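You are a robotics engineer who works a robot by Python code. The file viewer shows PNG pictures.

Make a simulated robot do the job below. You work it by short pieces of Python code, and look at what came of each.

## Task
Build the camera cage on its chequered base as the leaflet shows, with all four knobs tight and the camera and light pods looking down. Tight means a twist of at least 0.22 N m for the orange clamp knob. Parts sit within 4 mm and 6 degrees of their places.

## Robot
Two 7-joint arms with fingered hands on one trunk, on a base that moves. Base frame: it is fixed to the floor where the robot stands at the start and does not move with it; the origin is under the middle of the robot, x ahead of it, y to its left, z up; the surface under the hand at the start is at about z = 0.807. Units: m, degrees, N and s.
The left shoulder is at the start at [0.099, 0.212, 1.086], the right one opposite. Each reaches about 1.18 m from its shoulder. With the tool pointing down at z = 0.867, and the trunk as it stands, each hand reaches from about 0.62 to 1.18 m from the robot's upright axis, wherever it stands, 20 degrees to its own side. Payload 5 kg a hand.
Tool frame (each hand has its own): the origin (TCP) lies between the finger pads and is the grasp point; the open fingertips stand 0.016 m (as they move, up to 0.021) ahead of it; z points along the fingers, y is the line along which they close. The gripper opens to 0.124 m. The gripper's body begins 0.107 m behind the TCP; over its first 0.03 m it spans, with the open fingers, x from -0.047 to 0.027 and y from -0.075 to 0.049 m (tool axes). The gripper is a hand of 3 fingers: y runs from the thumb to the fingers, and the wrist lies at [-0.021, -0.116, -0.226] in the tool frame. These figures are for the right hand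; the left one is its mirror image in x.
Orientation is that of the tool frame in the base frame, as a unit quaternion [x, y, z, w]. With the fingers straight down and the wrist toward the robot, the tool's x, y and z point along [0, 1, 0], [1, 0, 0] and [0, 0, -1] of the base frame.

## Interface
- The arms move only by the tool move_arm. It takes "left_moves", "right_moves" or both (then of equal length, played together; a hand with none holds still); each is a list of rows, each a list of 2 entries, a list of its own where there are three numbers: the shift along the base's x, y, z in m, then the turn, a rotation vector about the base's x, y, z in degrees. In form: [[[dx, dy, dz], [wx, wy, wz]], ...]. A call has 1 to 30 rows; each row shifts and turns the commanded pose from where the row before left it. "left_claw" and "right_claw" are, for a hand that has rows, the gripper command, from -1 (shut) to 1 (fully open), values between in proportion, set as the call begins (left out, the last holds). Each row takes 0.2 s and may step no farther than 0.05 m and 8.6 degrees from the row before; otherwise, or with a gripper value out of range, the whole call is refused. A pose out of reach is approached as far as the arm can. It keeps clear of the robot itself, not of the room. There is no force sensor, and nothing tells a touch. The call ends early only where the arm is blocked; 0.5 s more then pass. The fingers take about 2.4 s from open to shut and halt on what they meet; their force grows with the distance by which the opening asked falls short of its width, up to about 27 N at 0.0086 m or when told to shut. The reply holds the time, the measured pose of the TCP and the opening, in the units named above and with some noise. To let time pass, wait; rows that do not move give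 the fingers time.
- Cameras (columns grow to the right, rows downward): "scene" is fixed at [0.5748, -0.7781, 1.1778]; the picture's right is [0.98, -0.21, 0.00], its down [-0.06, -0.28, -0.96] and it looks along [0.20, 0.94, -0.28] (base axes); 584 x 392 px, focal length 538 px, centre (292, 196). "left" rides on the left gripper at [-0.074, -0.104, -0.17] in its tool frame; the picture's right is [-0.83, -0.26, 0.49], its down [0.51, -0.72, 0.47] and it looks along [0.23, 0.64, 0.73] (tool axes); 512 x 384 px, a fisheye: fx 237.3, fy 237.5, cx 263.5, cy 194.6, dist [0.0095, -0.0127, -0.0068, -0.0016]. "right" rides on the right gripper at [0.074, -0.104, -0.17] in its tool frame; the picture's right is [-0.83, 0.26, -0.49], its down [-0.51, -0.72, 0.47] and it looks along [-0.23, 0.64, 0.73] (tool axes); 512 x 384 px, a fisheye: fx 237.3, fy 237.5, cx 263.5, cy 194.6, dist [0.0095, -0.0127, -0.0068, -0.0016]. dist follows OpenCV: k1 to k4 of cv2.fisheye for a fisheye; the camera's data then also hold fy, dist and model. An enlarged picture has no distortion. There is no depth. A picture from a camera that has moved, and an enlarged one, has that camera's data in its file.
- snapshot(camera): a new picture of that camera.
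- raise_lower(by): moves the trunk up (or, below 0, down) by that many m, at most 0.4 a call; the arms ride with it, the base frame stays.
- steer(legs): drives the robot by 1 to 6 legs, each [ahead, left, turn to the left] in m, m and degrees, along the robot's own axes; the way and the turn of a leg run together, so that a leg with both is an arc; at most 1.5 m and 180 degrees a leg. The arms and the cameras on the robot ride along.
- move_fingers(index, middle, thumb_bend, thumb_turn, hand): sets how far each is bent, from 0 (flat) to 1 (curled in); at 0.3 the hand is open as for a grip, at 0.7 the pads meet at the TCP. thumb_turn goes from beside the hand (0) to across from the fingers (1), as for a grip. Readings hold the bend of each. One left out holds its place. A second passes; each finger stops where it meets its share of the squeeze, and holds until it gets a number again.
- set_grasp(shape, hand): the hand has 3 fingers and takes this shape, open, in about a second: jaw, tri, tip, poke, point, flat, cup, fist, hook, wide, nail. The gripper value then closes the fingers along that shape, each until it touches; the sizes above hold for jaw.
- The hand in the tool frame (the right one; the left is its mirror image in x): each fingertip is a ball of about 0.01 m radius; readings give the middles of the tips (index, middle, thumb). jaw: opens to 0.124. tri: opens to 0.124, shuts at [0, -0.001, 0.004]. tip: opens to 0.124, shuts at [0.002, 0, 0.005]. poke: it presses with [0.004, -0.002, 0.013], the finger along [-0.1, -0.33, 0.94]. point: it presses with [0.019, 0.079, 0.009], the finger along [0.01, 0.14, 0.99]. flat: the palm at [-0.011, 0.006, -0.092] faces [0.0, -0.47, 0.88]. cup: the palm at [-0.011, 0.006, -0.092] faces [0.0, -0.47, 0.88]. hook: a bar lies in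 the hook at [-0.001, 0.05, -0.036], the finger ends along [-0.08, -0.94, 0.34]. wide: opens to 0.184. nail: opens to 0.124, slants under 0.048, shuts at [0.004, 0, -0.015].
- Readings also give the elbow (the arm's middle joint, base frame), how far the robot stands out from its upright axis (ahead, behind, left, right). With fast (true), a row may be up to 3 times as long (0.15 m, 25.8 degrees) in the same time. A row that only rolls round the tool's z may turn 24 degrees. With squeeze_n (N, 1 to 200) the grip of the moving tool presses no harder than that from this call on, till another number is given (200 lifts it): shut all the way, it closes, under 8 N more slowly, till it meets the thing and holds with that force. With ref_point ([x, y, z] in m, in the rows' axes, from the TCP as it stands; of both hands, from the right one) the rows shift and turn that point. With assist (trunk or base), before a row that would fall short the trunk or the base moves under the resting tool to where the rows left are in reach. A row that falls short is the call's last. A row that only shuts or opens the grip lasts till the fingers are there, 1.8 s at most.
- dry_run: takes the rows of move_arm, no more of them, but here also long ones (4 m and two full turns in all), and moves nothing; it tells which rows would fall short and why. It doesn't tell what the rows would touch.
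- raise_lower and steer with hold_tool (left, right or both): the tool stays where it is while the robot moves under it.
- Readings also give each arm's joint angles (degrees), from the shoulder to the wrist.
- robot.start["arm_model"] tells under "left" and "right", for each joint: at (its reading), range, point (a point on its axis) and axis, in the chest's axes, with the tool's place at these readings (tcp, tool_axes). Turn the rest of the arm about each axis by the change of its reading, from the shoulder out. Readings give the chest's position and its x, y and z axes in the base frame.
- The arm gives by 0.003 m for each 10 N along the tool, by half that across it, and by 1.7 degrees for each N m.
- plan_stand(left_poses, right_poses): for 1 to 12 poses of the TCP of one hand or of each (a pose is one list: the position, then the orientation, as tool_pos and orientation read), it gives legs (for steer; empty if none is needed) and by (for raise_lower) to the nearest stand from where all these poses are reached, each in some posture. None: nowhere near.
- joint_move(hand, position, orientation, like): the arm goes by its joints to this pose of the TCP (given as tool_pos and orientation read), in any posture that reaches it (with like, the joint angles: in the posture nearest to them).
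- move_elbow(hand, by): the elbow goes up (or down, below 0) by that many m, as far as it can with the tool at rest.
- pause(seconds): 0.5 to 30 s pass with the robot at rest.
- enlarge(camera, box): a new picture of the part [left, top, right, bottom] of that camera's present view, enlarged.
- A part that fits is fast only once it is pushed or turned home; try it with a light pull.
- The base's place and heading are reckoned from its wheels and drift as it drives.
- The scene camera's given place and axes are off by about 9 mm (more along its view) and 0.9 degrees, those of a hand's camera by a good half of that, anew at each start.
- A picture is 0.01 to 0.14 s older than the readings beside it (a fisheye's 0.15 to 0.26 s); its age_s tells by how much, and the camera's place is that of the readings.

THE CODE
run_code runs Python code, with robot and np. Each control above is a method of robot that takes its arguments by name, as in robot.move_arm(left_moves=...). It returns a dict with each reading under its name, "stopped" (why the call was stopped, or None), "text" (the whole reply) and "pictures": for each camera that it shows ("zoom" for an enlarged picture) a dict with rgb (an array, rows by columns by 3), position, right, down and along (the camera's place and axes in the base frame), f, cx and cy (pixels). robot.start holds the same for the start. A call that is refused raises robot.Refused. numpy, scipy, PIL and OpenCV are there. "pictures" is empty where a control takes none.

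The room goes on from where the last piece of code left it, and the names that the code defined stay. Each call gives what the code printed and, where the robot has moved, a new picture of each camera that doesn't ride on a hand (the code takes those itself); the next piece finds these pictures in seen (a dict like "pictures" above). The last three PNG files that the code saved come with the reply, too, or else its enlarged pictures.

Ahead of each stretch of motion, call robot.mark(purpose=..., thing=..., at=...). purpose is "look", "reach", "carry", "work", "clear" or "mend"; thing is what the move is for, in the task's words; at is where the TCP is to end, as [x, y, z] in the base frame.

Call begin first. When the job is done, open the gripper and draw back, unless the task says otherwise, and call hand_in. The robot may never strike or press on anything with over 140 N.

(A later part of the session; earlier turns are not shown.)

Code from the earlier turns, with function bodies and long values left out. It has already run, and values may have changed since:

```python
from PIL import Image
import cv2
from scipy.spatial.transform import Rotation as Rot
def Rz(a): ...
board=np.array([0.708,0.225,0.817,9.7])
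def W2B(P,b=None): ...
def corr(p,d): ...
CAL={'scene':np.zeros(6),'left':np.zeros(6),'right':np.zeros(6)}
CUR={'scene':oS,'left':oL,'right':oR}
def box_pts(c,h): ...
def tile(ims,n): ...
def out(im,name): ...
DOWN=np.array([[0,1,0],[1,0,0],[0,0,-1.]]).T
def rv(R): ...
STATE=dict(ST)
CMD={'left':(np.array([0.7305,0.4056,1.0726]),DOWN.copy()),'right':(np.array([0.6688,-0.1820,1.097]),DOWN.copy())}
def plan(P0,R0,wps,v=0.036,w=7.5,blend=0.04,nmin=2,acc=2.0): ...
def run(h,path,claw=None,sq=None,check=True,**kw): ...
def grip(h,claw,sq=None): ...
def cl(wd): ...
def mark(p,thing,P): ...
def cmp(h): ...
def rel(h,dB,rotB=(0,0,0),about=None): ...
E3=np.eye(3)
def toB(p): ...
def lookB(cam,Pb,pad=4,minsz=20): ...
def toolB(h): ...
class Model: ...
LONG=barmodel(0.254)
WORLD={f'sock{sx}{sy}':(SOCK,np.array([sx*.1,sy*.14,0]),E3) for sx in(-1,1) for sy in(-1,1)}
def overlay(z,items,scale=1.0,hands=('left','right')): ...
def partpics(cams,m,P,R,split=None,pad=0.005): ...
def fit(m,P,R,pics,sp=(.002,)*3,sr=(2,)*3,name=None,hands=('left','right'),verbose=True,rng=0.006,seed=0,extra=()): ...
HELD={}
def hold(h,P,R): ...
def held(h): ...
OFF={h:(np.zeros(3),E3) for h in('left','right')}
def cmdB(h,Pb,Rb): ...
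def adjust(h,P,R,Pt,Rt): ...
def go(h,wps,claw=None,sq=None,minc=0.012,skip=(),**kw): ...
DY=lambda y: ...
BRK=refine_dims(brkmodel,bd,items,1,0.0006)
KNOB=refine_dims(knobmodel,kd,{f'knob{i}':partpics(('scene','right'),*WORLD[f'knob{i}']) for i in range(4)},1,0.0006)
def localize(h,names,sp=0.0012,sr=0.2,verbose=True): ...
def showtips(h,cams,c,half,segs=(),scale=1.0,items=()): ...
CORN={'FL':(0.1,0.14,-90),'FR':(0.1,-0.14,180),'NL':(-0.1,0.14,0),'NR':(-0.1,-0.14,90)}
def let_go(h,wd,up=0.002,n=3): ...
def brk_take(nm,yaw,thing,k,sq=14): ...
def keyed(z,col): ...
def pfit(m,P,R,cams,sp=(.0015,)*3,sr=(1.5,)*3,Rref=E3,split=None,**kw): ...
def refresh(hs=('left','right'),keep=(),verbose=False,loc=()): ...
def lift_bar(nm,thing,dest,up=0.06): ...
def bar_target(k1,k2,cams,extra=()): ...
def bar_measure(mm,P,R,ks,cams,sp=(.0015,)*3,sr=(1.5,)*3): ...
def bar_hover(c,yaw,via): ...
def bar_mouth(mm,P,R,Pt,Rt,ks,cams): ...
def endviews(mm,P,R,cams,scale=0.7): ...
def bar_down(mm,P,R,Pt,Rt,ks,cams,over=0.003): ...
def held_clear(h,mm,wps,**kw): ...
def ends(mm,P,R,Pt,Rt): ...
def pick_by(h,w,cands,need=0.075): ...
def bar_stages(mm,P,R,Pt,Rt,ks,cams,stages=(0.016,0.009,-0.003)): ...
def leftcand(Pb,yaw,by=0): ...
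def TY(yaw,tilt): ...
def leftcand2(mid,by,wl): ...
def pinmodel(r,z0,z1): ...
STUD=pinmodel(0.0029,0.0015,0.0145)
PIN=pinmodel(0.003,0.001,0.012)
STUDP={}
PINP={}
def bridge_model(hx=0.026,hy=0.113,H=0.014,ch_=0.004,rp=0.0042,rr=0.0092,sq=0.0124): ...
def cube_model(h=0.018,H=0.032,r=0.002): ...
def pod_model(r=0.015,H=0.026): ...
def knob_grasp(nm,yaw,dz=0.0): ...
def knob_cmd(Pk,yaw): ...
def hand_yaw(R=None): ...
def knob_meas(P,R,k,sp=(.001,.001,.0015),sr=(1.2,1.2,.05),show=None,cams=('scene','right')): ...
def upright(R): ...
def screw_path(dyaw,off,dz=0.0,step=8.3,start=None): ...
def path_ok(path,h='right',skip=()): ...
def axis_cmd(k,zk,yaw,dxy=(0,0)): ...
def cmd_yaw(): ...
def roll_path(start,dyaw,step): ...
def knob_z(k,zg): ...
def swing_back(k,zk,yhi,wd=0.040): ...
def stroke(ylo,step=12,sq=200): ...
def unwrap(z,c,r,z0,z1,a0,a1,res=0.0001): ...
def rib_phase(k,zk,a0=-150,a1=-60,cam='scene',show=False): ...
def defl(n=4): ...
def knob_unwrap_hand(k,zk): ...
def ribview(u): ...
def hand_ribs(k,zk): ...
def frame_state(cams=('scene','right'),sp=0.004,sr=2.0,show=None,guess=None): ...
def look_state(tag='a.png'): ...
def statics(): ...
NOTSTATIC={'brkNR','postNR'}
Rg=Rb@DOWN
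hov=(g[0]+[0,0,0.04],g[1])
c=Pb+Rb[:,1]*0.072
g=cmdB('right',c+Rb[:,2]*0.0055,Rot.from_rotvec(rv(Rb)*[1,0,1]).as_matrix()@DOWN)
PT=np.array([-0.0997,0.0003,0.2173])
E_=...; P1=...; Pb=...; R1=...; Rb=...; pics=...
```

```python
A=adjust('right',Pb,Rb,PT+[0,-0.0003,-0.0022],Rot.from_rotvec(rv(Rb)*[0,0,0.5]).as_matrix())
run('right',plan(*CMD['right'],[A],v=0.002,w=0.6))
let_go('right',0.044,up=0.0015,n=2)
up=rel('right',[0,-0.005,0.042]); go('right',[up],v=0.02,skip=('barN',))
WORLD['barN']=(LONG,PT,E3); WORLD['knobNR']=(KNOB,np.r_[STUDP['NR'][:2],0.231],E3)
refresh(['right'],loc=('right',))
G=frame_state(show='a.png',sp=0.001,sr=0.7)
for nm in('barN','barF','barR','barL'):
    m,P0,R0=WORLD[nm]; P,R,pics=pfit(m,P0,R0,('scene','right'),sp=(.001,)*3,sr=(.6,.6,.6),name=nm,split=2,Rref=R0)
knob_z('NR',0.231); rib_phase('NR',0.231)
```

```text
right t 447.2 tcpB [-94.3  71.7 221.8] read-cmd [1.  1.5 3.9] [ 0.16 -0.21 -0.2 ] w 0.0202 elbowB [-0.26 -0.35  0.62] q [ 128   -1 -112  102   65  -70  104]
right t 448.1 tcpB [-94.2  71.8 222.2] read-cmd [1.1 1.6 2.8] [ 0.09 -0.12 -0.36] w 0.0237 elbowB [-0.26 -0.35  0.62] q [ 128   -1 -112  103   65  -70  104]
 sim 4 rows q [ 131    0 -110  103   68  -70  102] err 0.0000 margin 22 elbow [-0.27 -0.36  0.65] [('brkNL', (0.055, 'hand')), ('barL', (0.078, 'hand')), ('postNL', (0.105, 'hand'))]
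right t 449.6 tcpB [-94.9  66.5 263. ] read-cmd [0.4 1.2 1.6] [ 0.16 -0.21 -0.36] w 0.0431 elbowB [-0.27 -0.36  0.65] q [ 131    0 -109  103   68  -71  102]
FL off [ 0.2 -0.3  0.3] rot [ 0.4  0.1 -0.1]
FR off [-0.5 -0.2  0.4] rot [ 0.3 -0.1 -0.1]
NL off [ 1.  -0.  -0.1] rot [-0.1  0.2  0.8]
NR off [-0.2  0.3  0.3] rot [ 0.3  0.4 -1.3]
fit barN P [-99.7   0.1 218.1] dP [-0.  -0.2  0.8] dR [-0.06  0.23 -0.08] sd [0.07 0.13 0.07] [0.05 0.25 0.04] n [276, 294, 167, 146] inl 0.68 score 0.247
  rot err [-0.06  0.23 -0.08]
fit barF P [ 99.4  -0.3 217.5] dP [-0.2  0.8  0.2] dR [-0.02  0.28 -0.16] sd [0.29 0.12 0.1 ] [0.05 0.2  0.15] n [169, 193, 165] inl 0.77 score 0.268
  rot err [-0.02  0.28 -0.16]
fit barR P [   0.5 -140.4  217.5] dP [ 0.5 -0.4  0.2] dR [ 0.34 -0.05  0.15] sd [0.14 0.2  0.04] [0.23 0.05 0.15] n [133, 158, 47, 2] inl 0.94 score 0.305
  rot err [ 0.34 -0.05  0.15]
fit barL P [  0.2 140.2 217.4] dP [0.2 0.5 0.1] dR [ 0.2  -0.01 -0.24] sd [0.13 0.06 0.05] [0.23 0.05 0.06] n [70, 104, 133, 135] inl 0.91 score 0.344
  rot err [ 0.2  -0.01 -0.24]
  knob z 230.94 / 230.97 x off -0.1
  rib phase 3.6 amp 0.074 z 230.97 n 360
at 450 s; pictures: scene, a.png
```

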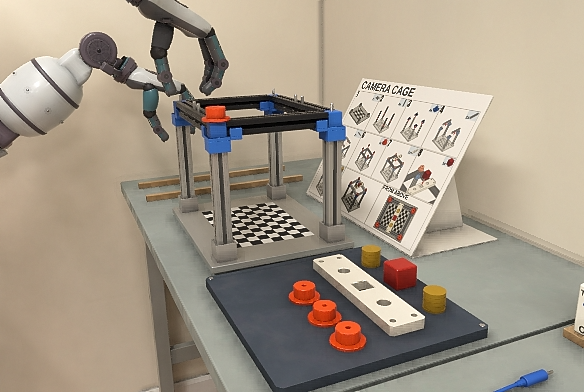

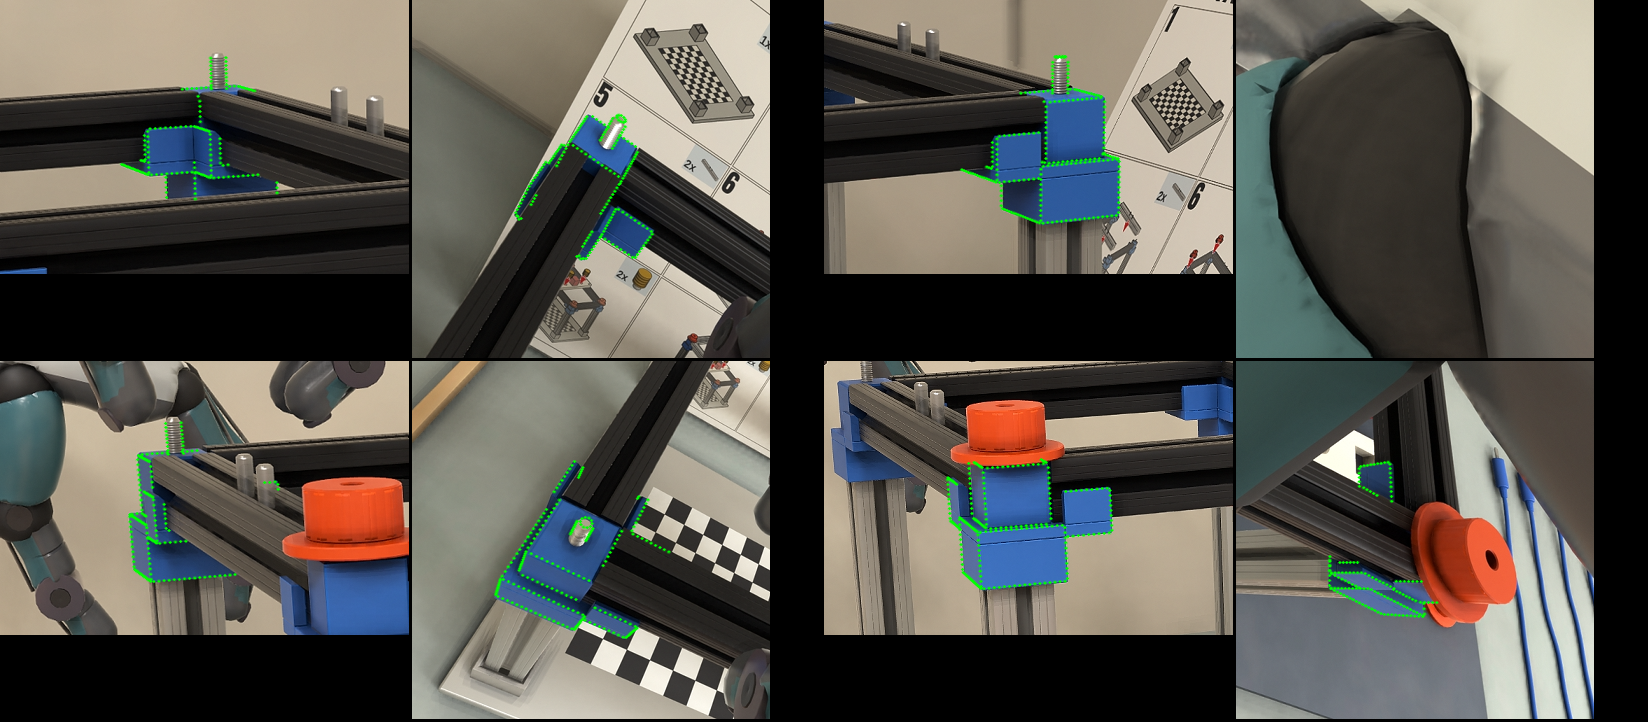

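```python
ims=[]
for cam,c,h in (('scene',[-0.108,0.115,0.21],[.012,.015,.014]),('scene',[-0.108,-0.115,0.215],[.012,.018,.018]),('right',[-0.108,0.115,0.215],[.015,.02,.015]),('right',[-0.108,-0.118,0.22],[.012,.02,.02]),('scene',[-0.082,-0.148,0.228],[.012,.008,.008])):
    z=lookB(cam,box_pts(c,h)); ims.append(overlay(z,[WORLD['barN']],1.0))
out(tile(ims,3),'a.png')
for cams in (('scene',),('right',)):
    P,R,pics=pfit(LONG,PT,E3,cams,sp=(.0003,.0003,.001),sr=(.5,.1,.1),name='barN',split=2)
for s in(-1,1):
    P0=PINP['barN',s]; pc=partpics(('scene','right'),PIN,P0,E3); P,R=fit(PIN,P0,E3,pc,sp=(.001,.001,.001),sr=(.05,.05,.05),name='pin',rng=0.003)
```

```text
fit barN P [-99.4   0.2 217.9] dP [ 0.3 -0.1  0.6] dR [-0.07  0.03 -0.12] sd [0.11 0.29 0.09] [0.04 0.1  0.04] n [277, 297] inl 0.71 score 0.258
  rot err [-0.07  0.03 -0.12]
fit barN P [-99.6   0.2 217.7] dP [ 0.1 -0.1  0.4] dR [ 0.06  0.   -0.  ] sd [0.17 0.12 0.41] [0.18 0.1  0.07] n [166, 144] inl 0.75 score 0.241
  rot err [ 0.06  0.   -0.  ]
fit pin P [-98.7 -15.9 230.3] dP [ 1.  -0.1 -0.1] dR [-0.  0. -0.] sd [0.16 0.61 0.25] [0.05 0.05 0.05] n [32, 23] inl 0.60 score 0.186
fit pin P [-98.7  15.9 230.3] dP [ 1.  -0.2 -0.1] dR [0. 0. 0.] sd [0.23 0.97 0.26] [0.05 0.05 0.05] n [32] inl 0.84 score 0.273
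at 450 s; pictures: a.png
```

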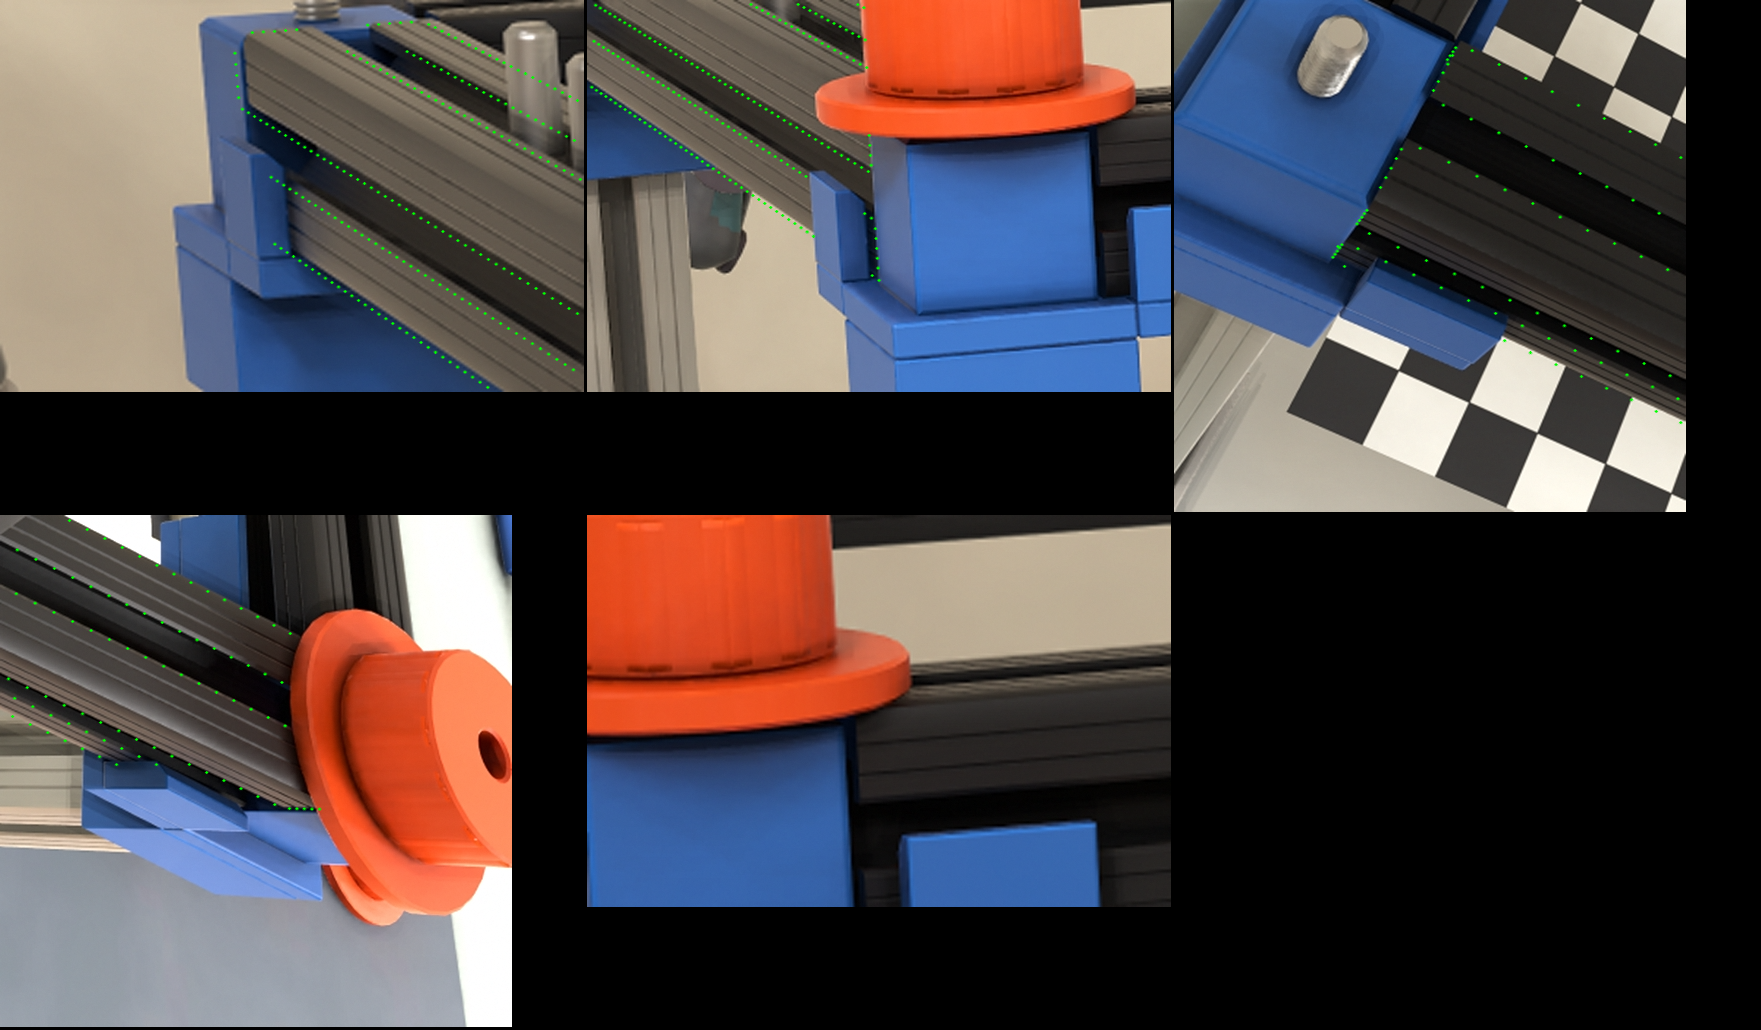

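```python
NOTSTATIC=set()
for k in CORN:
    P,R=G['brk'+k]; WORLD['brk'+k]=(BRK,np.r_[P[:2],0.1822],Rz(np.degrees(rv(R@WORLD['brk'+k][2].T))[2]*0.7)@WORLD['brk'+k][2])
WORLD['barN']=(LONG,np.array([-0.099,0.0002,0.2173]),E3)
KC=np.array([0.0,0.0,0.0195])
def knob_pick(nm,yaw,via):
    mark('reach','orange knob',knob_grasp(nm,yaw)[0])
    go('right',via+[knob_grasp(nm,yaw,0.12),knob_grasp(nm,yaw,0.03)],claw=cl(0.044),sq=200,skip=(nm,))
    refresh(['right'],loc=('right',)); cmp('right')
    P,R,pics=pfit(KNOB,WORLD[nm][1],E3,('scene','right'),sp=(.001,.001,.0004),sr=(.05,.05,.05),name=nm); WORLD[nm]=(KNOB,P,E3)
    go('right',[knob_grasp(nm,yaw,0.018),knob_grasp(nm,yaw)],skip=(nm,),v=0.018)
    grip('right',-1,sq=13); print(STATE['right_fingertips'])
    refresh(['right'],loc=('right',))
    P,R,pics=pfit(KNOB,WORLD[nm][1],E3,('scene','right'),sp=(.001,.001,.001),sr=(1,1,.05),name=nm)
    hold('right',P,E3); print('in hand',HELD['right'][0]); assert 0.017<STATE['right_grip_width']<0.03
    return P,pics
P,pics=knob_pick('knob1',20,[cmdB('right',np.array([-0.08,0.0,0.30]),DY(3)),cmdB('right',np.array([-0.045,-0.29,0.30]),DY(15))])
out(tile([overlay(z,[(KNOB,P,E3)],1.0) for z in pics],2),'a.png')
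```

```text
sim 19 rows q [ 112   42 -120  102   51  -34   55] err 0.0000 margin 25 elbow [-0.4  -0.67  0.49] [('brkNL', (0.1, 'hand')), ('knob2', (0.102, 'hand')), ('barN', (0.104, 'hand'))]
right t 454.3 tcpB [ -35.  -324.2   49.3] read-cmd [-0.8  2.3  1.8] [ 0.05  0.05 -0.43] w 0.0431 elbowB [-0.39 -0.67  0.49] q [ 114   41 -122  103   50  -33   58]
right true tcpB [ -36.1 -323.6   49.9] true-cmd [-1.9  2.9  2.4] [ 0.01 -0.1  -0.49]
fit knob1 P [ -35.8 -325.1   -0.5] dP [-0.1 -0.2  0.1] dR [ 0. -0.  0.] sd [0.07 0.08 0.09] [0.05 0.05 0.05] n [128, 92] inl 0.97 score 0.413
  rot err [ 0. -0.  0.]
 sim 4 rows q [ 110   40 -122  101   47  -32   59] err 0.0000 margin 25 elbow [-0.39 -0.66  0.47] [('knob2', (0.073, 'hand')), ('bridge', (0.075, 'hand')), ('tray', (0.084, 'hand'))]
right t 456.0 tcpB [ -33.3 -327.2   18.6] read-cmd [0.6 0.8 2. ] [-0.02  0.22 -0.55] w 0.0431 elbowB [-0.4  -0.66  0.47] q [ 110   41 -121  101   47  -32   58]
right t 457.3 tcpB [ -33.5 -327.2   18.5] read-cmd [0.4 0.8 1.9] [ 0.05  0.31 -0.55] w 0.0251 elbowB [-0.4  -0.66  0.47] q [ 110   41 -121  101   47  -32   59]
[[0.0116, 0.0204, 0.0043], [-0.0122, 0.02, 0.0039], [-0.0001, -0.0243, 0.0037]]
fit knob1 P [ -35.  -323.5   -0.2] dP [0.8 1.6 0.3] dR [-0.31  0.2   0.  ] sd [0.21 0.14 0.13] [0.47 0.59 0.05] n [62, 60] inl 0.89 score 0.347
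  rot err [-0.31  0.2   0.  ]
in hand [0.0017 0.0005 0.0187]
at 458 s; pictures: scene, a.png
```

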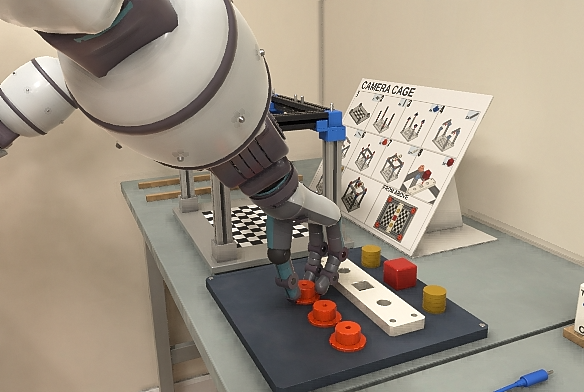

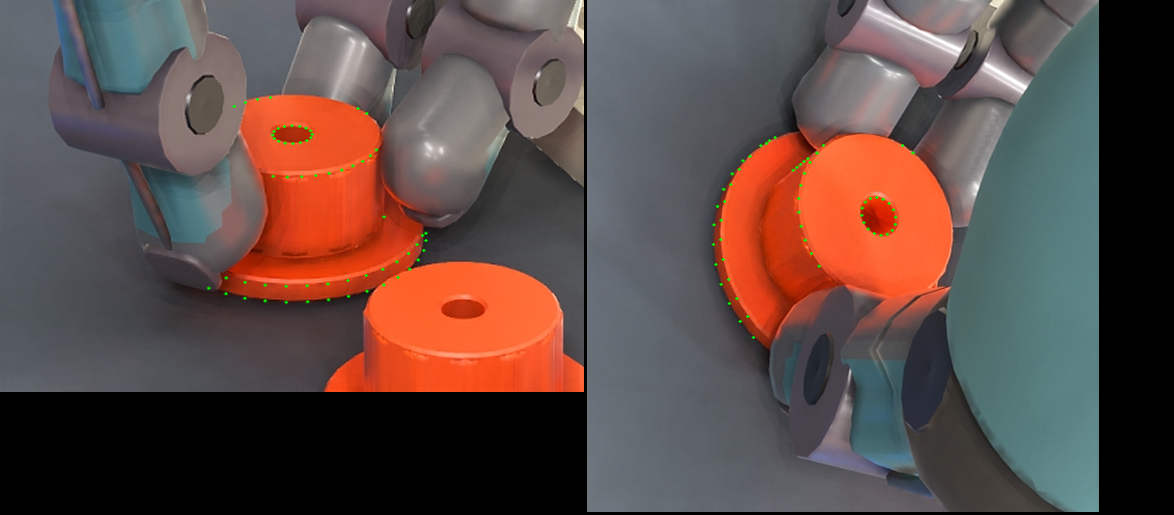

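```python
def stud_meas(k,cams=('scene','right')):
    P0=STUDP[k].copy(); P0[2]=0.2288; pc=partpics(cams,STUD,P0,E3)
    P,R=fit(STUD,P0,E3,pc,sp=(.0008,.0008,.0002),sr=(.05,.05,.05),name='stud'+k,rng=0.003,extra=EXTRA); STUDP[k]=P
EXTRA=[]
def knob_carry(nm,k,yaw0,yawhi,via):
    m_,P0,_=WORLD.pop(nm); S=np.r_[STUDP[k][:2],0.2434]
    w=[knob_cmd(P0+[0,0,0.04],yaw0)]+[knob_cmd(p,y) for p,y in via]+[knob_cmd(S+[0,0,0.028],yawhi),knob_cmd(S+[0,0,0.006],yawhi)]
    mark('carry','orange knob',knob_cmd(S-[0,0,0.0085],yawhi)[0])
    assert held_clear('right',KNOB,w[:-1])>0.012
    go('right',w)
    refresh(['right'],loc=('right',)); cmp('right'); P,R=held('right')
    P,R=knob_meas(P,E3,k,sp=(.0015,)*3,show='a.png'); EXTRA[:]=[(KNOB,P,R)]; stud_meas(k); EXTRA[:]=[]
    return P,R
for k in CORN: stud_meas(k) if k=='NL' and False else None
STUDP['NL'][:2]=WORLD['brkNL'][1][:2]
P,R=knob_carry('knob1','NL',20,140,[([-0.04,-0.3,0.24],45),([-0.05,-0.22,0.29],65),([-0.09,0.08,0.29],130)])
```

```text
held clear (np.float64(0.0243), 'knob2', array([-0.04, -0.33,  0.03]))
 sim 22 rows q [114  -9 -96  61 133 -81 -85] err 0.0000 margin 14 elbow [-0.25 -0.28  0.52] [('knob2', (0.086, 'hand')), ('bridge', (0.088, 'hand')), ('brkNL', (0.088, 'hand'))]
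right t 462.9 tcpB [-96.8 139.  268.1] read-cmd [-0.2  0.7  1.9] [ 0.1   0.15 -0.64] w 0.0198 elbowB [-0.25 -0.29  0.51] q [112  -9 -93  61 130 -82 -83]
right true tcpB [-96.7 139.2 269.2] true-cmd [-0.1  0.9  3. ] [ 0.04  0.51 -0.82]
fit None P [-97.8 137.8 249.4] dP [ 0.5 -0.4 -1.1] dR [ 0.75 -1.14  0.  ] sd [0.16 0.16 0.15] [0.5  0.48 0.05] n [51, 57] inl 0.78 score 0.319
  rot err [ 0.75 -1.14  0.  ]
  off stud [ 1.2 -2.2] z 249.4 tips [[0.013, 0.019, 0.0055], [-0.0124, 0.0164, 0.0041], [0.0002, -0.0231, 0.0041]]
fit studNL P [-99.  140.  228.8] dP [0.1 0.  0. ] dR [0. 0. 0.] sd [0.19 0.76 0.16] [0.05 0.05 0.05] n [36] inl 0.89 score 0.355
at 463 s; pictures: scene, a.png
```

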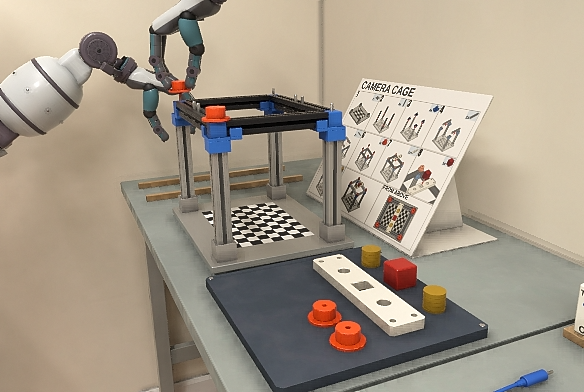

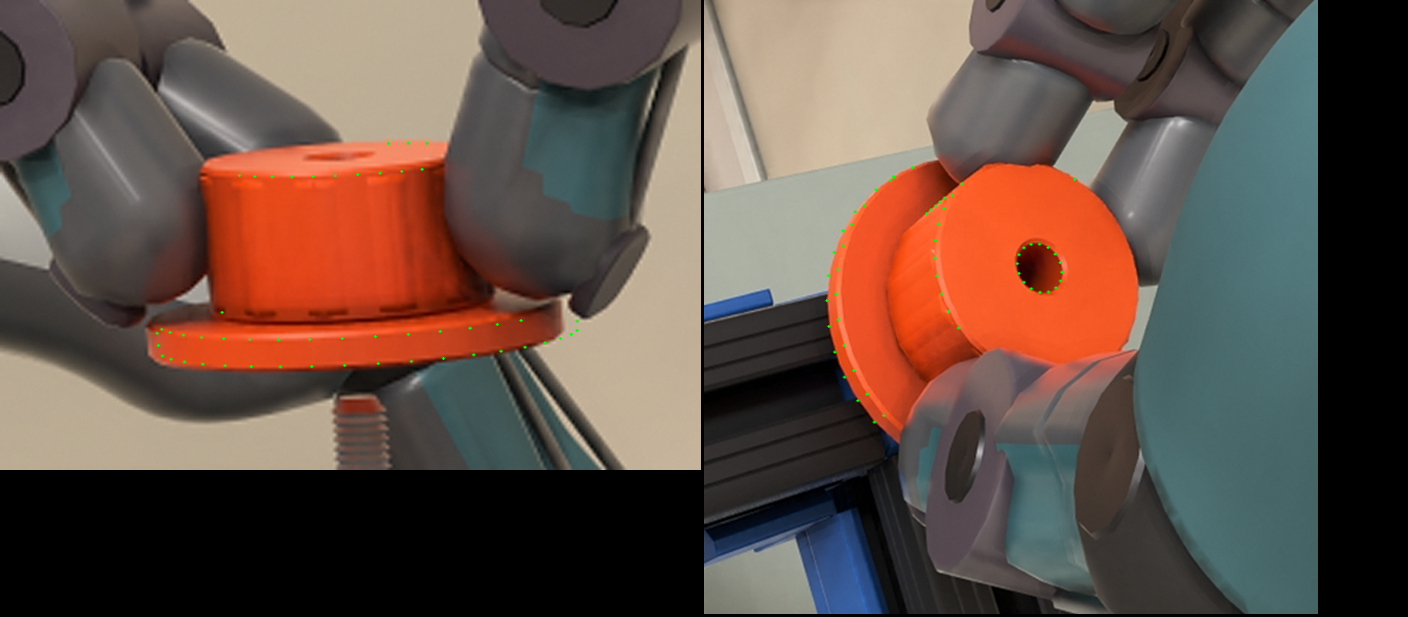

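```python
def flange_model():
    m=Model(); m.circle((0,0,0),0.0218,-1,n=48); m.circle((0,0,0.003),0.0218,1,n=48,w=0.5); m.cyl((0,0),0.0218,0.0004,0.0026,step=0.0004,w=2.0)
    m.cyl((0,0),0.015,0.003,0.019,step=0.002,w=0.0); return m.done()
z=lookB('right',box_pts([-0.1,0.14,0.21],[.05,.05,.04])); 
o=CUR['right']; print(len(o['idx']),o['d'])
im1=overlay(z,[WORLD[k] for k in('brkNL','barN','barL','postNL')]+[(KNOB,P,R)],1.5)
r=toB(corr(o['pic'],o['d']))
im2=overlay(r,[WORLD[k] for k in WORLD if k.startswith(('brk','post','sock','bar'))],2)
out(tile([im1,im2],2),'a.png')
```

```text
46 [ 0.0058  0.0017  0.0134 -0.0005  0.0074 -0.0072]
at 463 s; pictures: none, as the robot has not moved
```

```python
print(im1.shape,im2.shape,CAL['right'])
out(im1,'c.png'); out(im2,'d.png')
d0=o['d'].copy(); localize('right',['brkNL','barN','barL','postNL','brkNR','postNR','sock-11','sock-1-1'],sp=0.0015,sr=0.25); print(o['d']-d0); cmp('right')
```

```text
(768, 768, 3) (768, 1024, 3) [ 0.0042 -0.0001  0.0148  0.0029  0.0061 -0.0011]
fit cam right P [-64.4  18.3 438.8] dP [2.7 2.4 0.1] dR [-0.28  0.3  -0.06] sd [0.1  0.38 0.25] [0.06 0.02 0.02] n [220, 234, 267, 178, 22, 181, 146, 128, 132, 125] inl 0.72 score 0.234
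[-0.0028 -0.0021 -0.0005  0.0021 -0.0043  0.0056]
right true tcpB [-98.6 137.6 269.5] true-cmd [-2.  -0.7  3.3] [ 0.32  0.21 -0.76]
at 463 s; pictures: c.png, d.png
```

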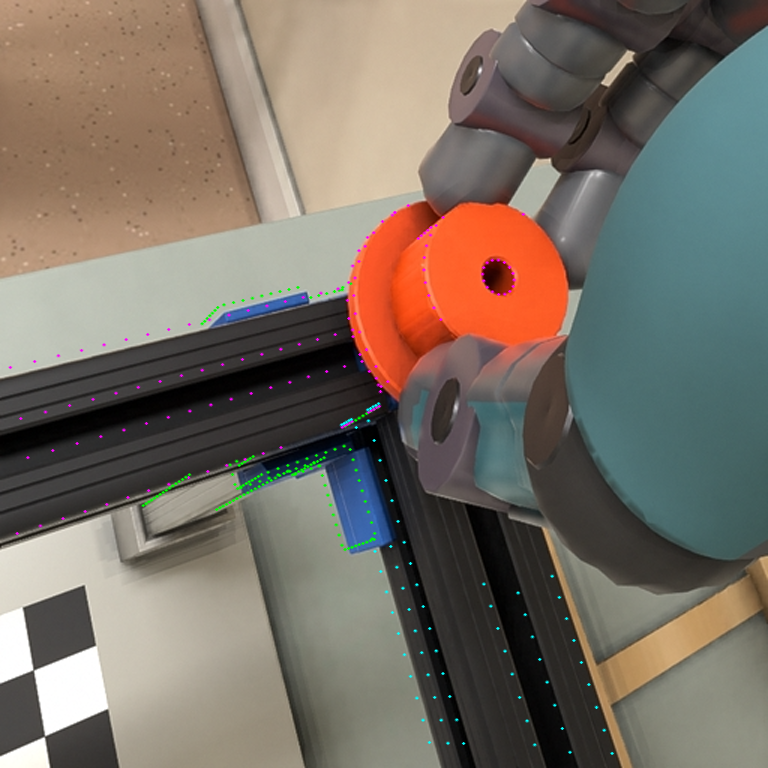

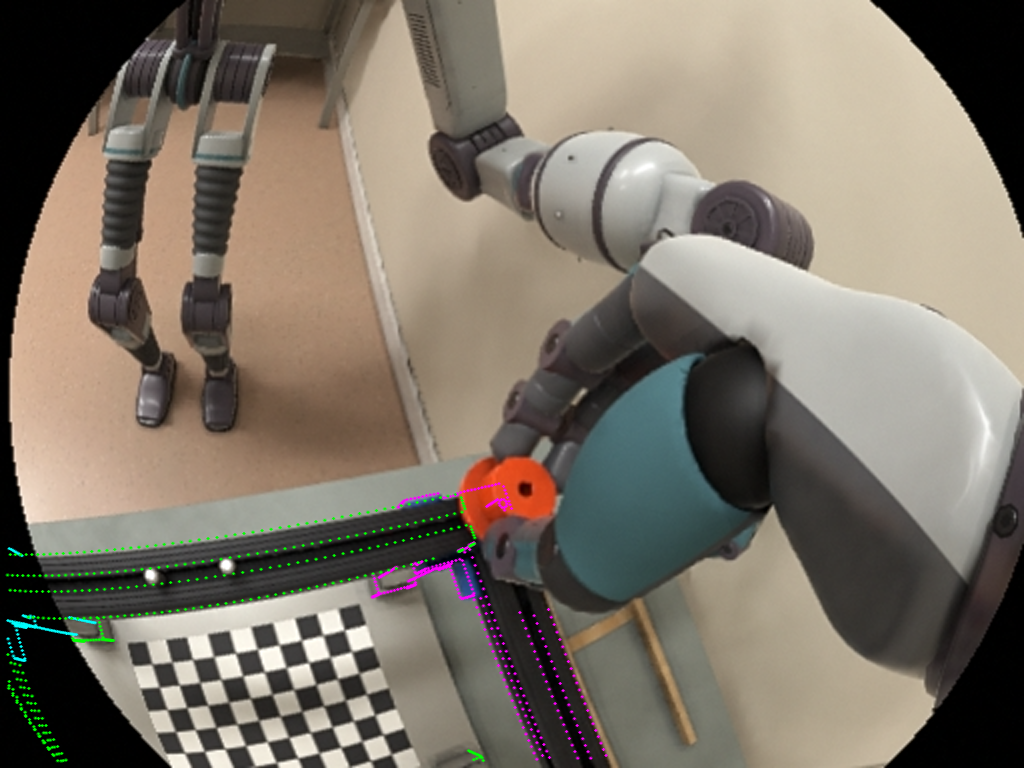

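```python
ADJ=dict(NL=('barN','barL'),NR=('barN','barR'),FL=('barF','barL'),FR=('barF','barR'))
def loc_local(k,verbose=False):
    names=['brk'+k,'post'+k,*ADJ[k]]+[n for n in WORLD if n.startswith('sock')]
    localize('right',names,sp=0.0015,sr=0.22,verbose=verbose)
def knob_meas(P,R,k,sp=(.001,.001,.0015),sr=(1.0,1.0,.05),show=None):
    refresh(['right'],loc=('none',)); WORLD['_k']=(KNOB,P,R); loc_local(k); WORLD.pop('_k')
    pics=[keyed(z,'orange') for z in partpics(('scene','right'),KNOB,P,R)]
    P,R=fit(KNOB,P,R,pics,sp=sp,sr=sr,verbose=False)
    P,R=fit(KNOBF,P,R,pics[:1]+pics[1:],sp=(.0005,)*3,sr=(.6,.6,.05),verbose=False,rng=0.002,hands=('right',))
    Ps,_=fit(KNOBF,P,R,[{k_:v for k_,v in pics[0].items() if k_!='img'}],sp=(.0008,.00002,.0004),sr=(.05,.3,.05),verbose=False,rng=0.002,hands=())
    S=STUDP[k]; print('  off stud',np.round((P-S)[:2]*1000,1),'scene-only x %.1f'%((Ps-S)[0]*1000),'z %.1f %.1f'%(P[2]*1000,Ps[2]*1000),'tilt',np.round(np.degrees(rv(R))[:2],1),'tips',STATE['right_fingertips'])
    if show: out(tile([overlay(z,[(KNOB,P,R)],1.2) for z in pics]+[overlay(lookB('right',box_pts(S,[.045,.045,.03])),[WORLD[n] for n in('brk'+k,*ADJ[k])]+[(KNOB,P,R)],1.0)],3),show)
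    return P,R
KNOBF=KNOB
P,R=knob_meas(P,E3,'NL',sp=(.0015,)*3,show='a.png')
```

```text
off stud [-0.8 -3.9] scene-only x -0.3 z 249.7 249.8 tilt [ 0.9 -1. ] tips [[0.013, 0.019, 0.0055], [-0.0124, 0.0164, 0.0041], [0.0002, -0.0231, 0.0041]]
at 463 s; pictures: none, as the robot has not moved
```

```python
PN=[0]
def out(im,name):
    PN[0]+=1; Image.fromarray(im).save(f'p{PN[0]:04d}_{name}')
S=np.r_[STUDP['NL'][:2],0.2434]; e=P-S
tg=np.r_[S[:2]+0.15*e[:2],0.2455]
go('right',[adjust('right',P,R,tg,upright(R))],v=0.003,w=1.0)
P,R=knob_meas(np.r_[S[:2],0.2455],E3,'NL',show='a.png')
```

```text
sim 4 rows q [111 -11 -93  59 130 -84 -83] err 0.0000 margin 12 elbow [-0.24 -0.27  0.5 ] [('brkNL', (0.084, 'hand')), ('barL', (0.099, 'hand')), ('barN', (0.1, 'hand'))]
right t 464.6 tcpB [-95.6 142.4 262.7] read-cmd [0.  0.6 0.8] [-0.1   0.35 -0.39] w 0.0199 elbowB [-0.24 -0.27  0.5 ] q [111 -11 -93  58 130 -84 -83]
right no board: readings used
  off stud [0.2 0.2] scene-only x 0.9 z 243.6 243.7 tilt [-0.3 -0. ] tips [[0.013, 0.019, 0.0055], [-0.0124, 0.0164, 0.0041], [0.0004, -0.0227, 0.0039]]
at 465 s; pictures: scene
```

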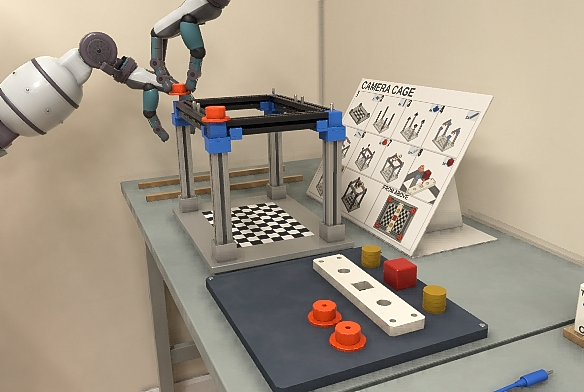

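```python
def out(im,name):
    s=min(1,1800/max(im.shape[:2]))
    if s<1: im=cv2.resize(im,None,fx=s,fy=s,interpolation=cv2.INTER_AREA)
    Image.fromarray(im).save(name)
def knob_lower(P,R,k,stages=(0.2395,0.2338)):
    S=STUDP[k]
    for z in stages:
        e=P-S; tg=np.r_[S[:2]+0.6*e[:2],z]
        run('right',plan(*CMD['right'],[adjust('right',P,R,tg,R)],v=0.0025))
        P,R=knob_meas(np.r_[S[:2],max(z,0.235)],E3,k,sp=(.001,.001,.002),show='a.png')
        if P[2]>max(z,0.2352)+0.0018: print('HUNG'); return P,R,False
    return P,R,True
P,R,ok=knob_lower(P,R,'NL')
```

```text
right t 465.9 tcpB [-95.2 142.3 258.8] read-cmd [0.5 0.6 1. ] [-0.06  0.25 -0.33] w 0.0199 elbowB [-0.25 -0.27  0.5 ] q [111 -11 -93  59 130 -84 -83]
  off stud [-0.2  0.1] scene-only x 0.8 z 239.6 239.6 tilt [0.2 0. ] tips [[0.013, 0.019, 0.0055], [-0.0124, 0.0164, 0.0041], [0.0004, -0.0227, 0.0039]]
right t 467.6 tcpB [-95.6 143.2 253.5] read-cmd [-0.   1.5  1.5] [-0.06  0.25 -0.33] w 0.02 elbowB [-0.25 -0.27  0.5 ] q [111 -11 -93  58 129 -84 -84]
  off stud [ 0.  -0.5] scene-only x 0.4 z 235.0 235.1 tilt [0.2 0.2] tips [[0.013, 0.019, 0.0055], [-0.0131, 0.0162, 0.0032], [0.0, -0.0234, 0.0041]]
at 468 s; pictures: scene, a.png
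```

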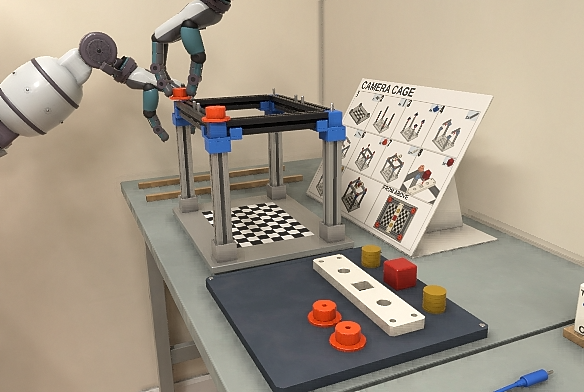

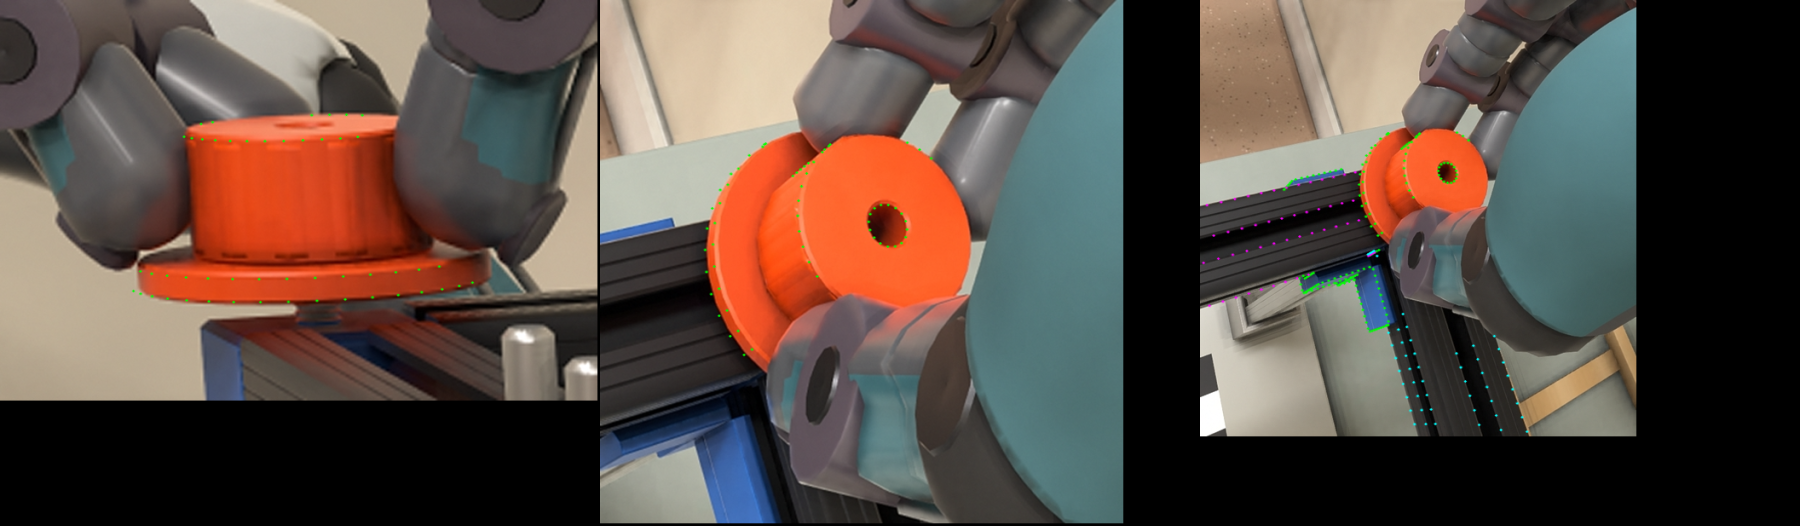

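```python
k='NL'; TURN={'NL':0}
path=screw_path(-185,np.array([0.0017,0,0.0195]),dz=-0.001)
if path_ok(path):
    mark('work','orange knob',path[-1][0]); run('right',path); TURN[k]+=185
    P,R=knob_meas(np.r_[STUDP[k][:2],0.2345],E3,k,show='a.png'); cmp('right'); print(cmd_yaw(),np.round(W2B(CMD['right'][0])*1000,1))
```

```text
path 24 rows err 0.0052 margin 0 (np.float64(0.073), 'brkNL', 'hand') every row is in reach
right t 473.4 tcpB [-98.6 139.9 252.9] read-cmd [-0.1  1.4  1.9] [-0.1  -0.38 -0.57] w 0.0218 elbowB [-0.25 -0.24  0.5 ] q [ 110  -15  -92   83   61 -111  128]
  off stud [-0.7  0.8] scene-only x 0.5 z 234.3 234.6 tilt [-0.5  1. ] tips [[0.0117, 0.0191, 0.0054], [-0.012, 0.0171, 0.0025], [0.0, -0.0235, 0.0043]]
right true tcpB [-100.4  138.5  252. ] true-cmd [-1.9 -0.   0.9] [-0.22 -0.58  0.38]
-44.40976719474716 [-98.4 138.5 251.1]
at 474 s; pictures: scene, a.png
```

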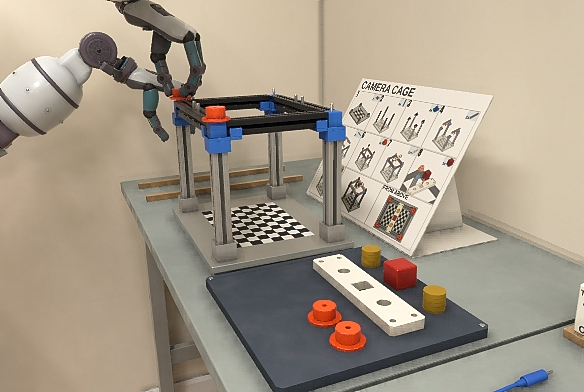

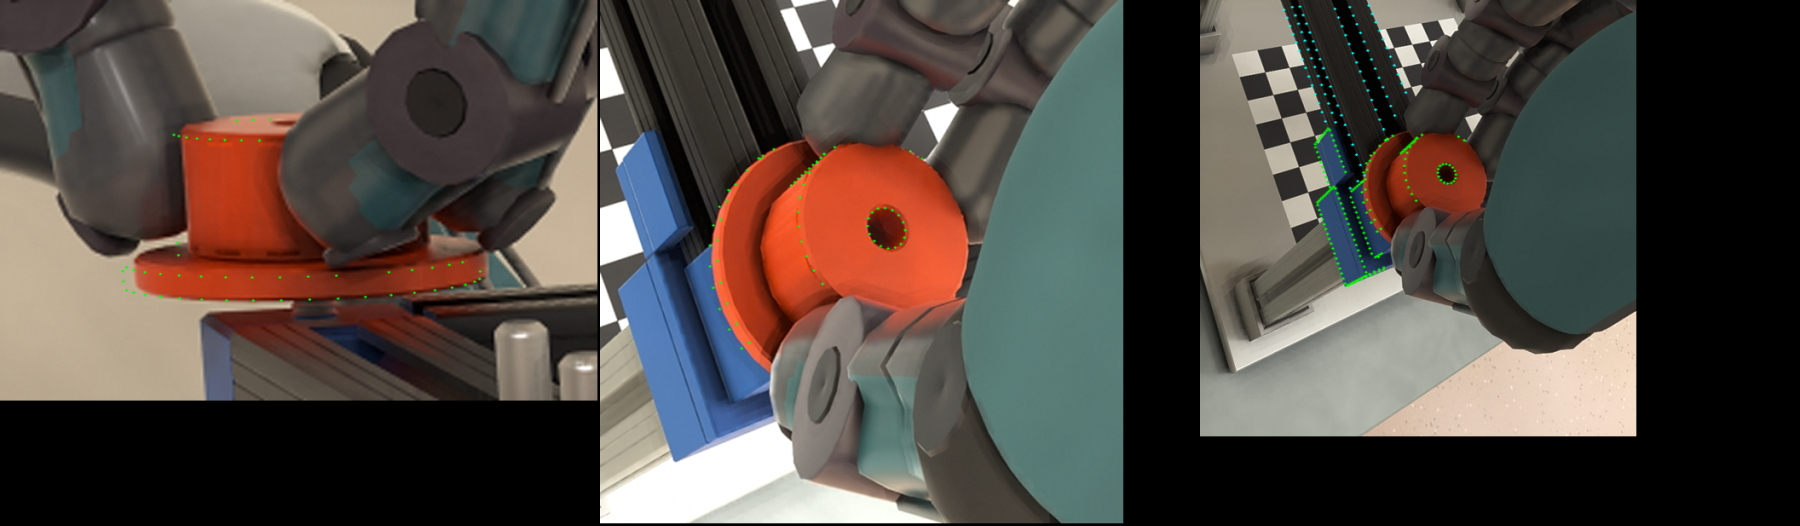

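```python
OFFK=np.array([-0.0015,-0.0001,0.0022]); zk=0.2345
def run_down(k,zk,ylo,yhi,n,sq=10):
    for i in range(n):
        swing_back(k,zk,yhi,wd=0.043); z1,pc=knob_z(k,zk); print(k,'turned',TURN[k],'expected %.2f'%(235.0-TURN[k]/360)); zk=z1
        if zk-(yhi-ylo)/360e3<0.23115: print('near seat'); return zk,False
        stroke(ylo,sq=sq); TURN[k]+=yhi-ylo; zk-=(yhi-ylo)/360e3
        t=np.array(STATE['right_fingertips'])
        if STATE['right_grip_width']<0.016 or abs(t[0,1]-t[1,1])>0.006 or abs(t[2,0])>0.003: print('SKEW'); return zk,False
    return zk,True
zk,ok=run_down('NL',zk,-45,145,7)
print(zk,ok,cmd_yaw())
```

```text
right t 478.3 tcpB [-95.6 142.6 254.5] read-cmd [1.8 2.5 2.7] [ 0.27  0.24 -0.47] w 0.0424 elbowB [-0.25 -0.27  0.46] q [106 -11 -85  59 121 -89 -85]
  knob z 234.31 / 234.40 x off -0.0
NL turned 185 expected 234.49
right t 483.3 tcpB [-99.  140.  254.5] read-cmd [-1.6 -0.1  2.7] [ 0.07 -0.22 -0.38] w 0.0177 elbowB [-0.25 -0.23  0.52] q [ 114  -16  -95   82   66 -109  129]
   tips [[0.0122, 0.0203, 0.0047], [-0.0117, 0.0138, 0.0046], [-0.0002, -0.0238, 0.004]]
SKEW
0.2338704188547553 False -45.0
at 483 s; pictures: scene, 2685_zoom.png
```

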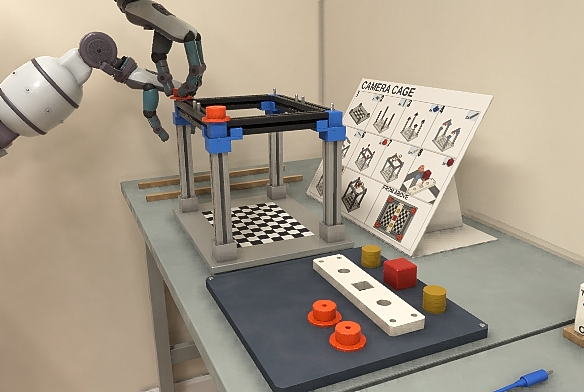

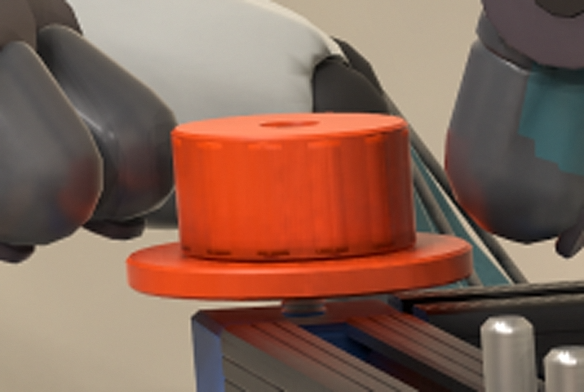

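```python
P,R=knob_meas(np.r_[STUDP[k][:2],0.2339],E3,k,sp=(.002,.002,.001)); cmp('right'); Pt_,Rt_=toolB('right'); print('knob in tool',np.round((P-Pt_)@Rt_*1000,1),STATE['right_bend'])
out(tile(showtips('right',('scene','right'),np.r_[STUDP[k][:2],0.245],[.036,.036,.018],scale=1.4),2),'a.png')
```

```text
off stud [0.1 1.4] scene-only x 0.2 z 234.5 234.6 tilt [-0.9  0.9] tips [[0.0122, 0.0203, 0.0047], [-0.0117, 0.0138, 0.0046], [0.0014, -0.0226, 0.0037]]
right true tcpB [-101.8  137.4  252.4] true-cmd [-4.4 -2.7  0.6] [-0.14 -1.   -0.09]
knob in tool [ 4.8 -1.  18. ] [0.63, 0.67, 0.62, 1.0]
tips [[-78.8, 131.6, 248.2], [-100.3, 119.3, 247.9], [-116.7, 154.3, 248.4]]
at 484 s; pictures: scene, a.png
```

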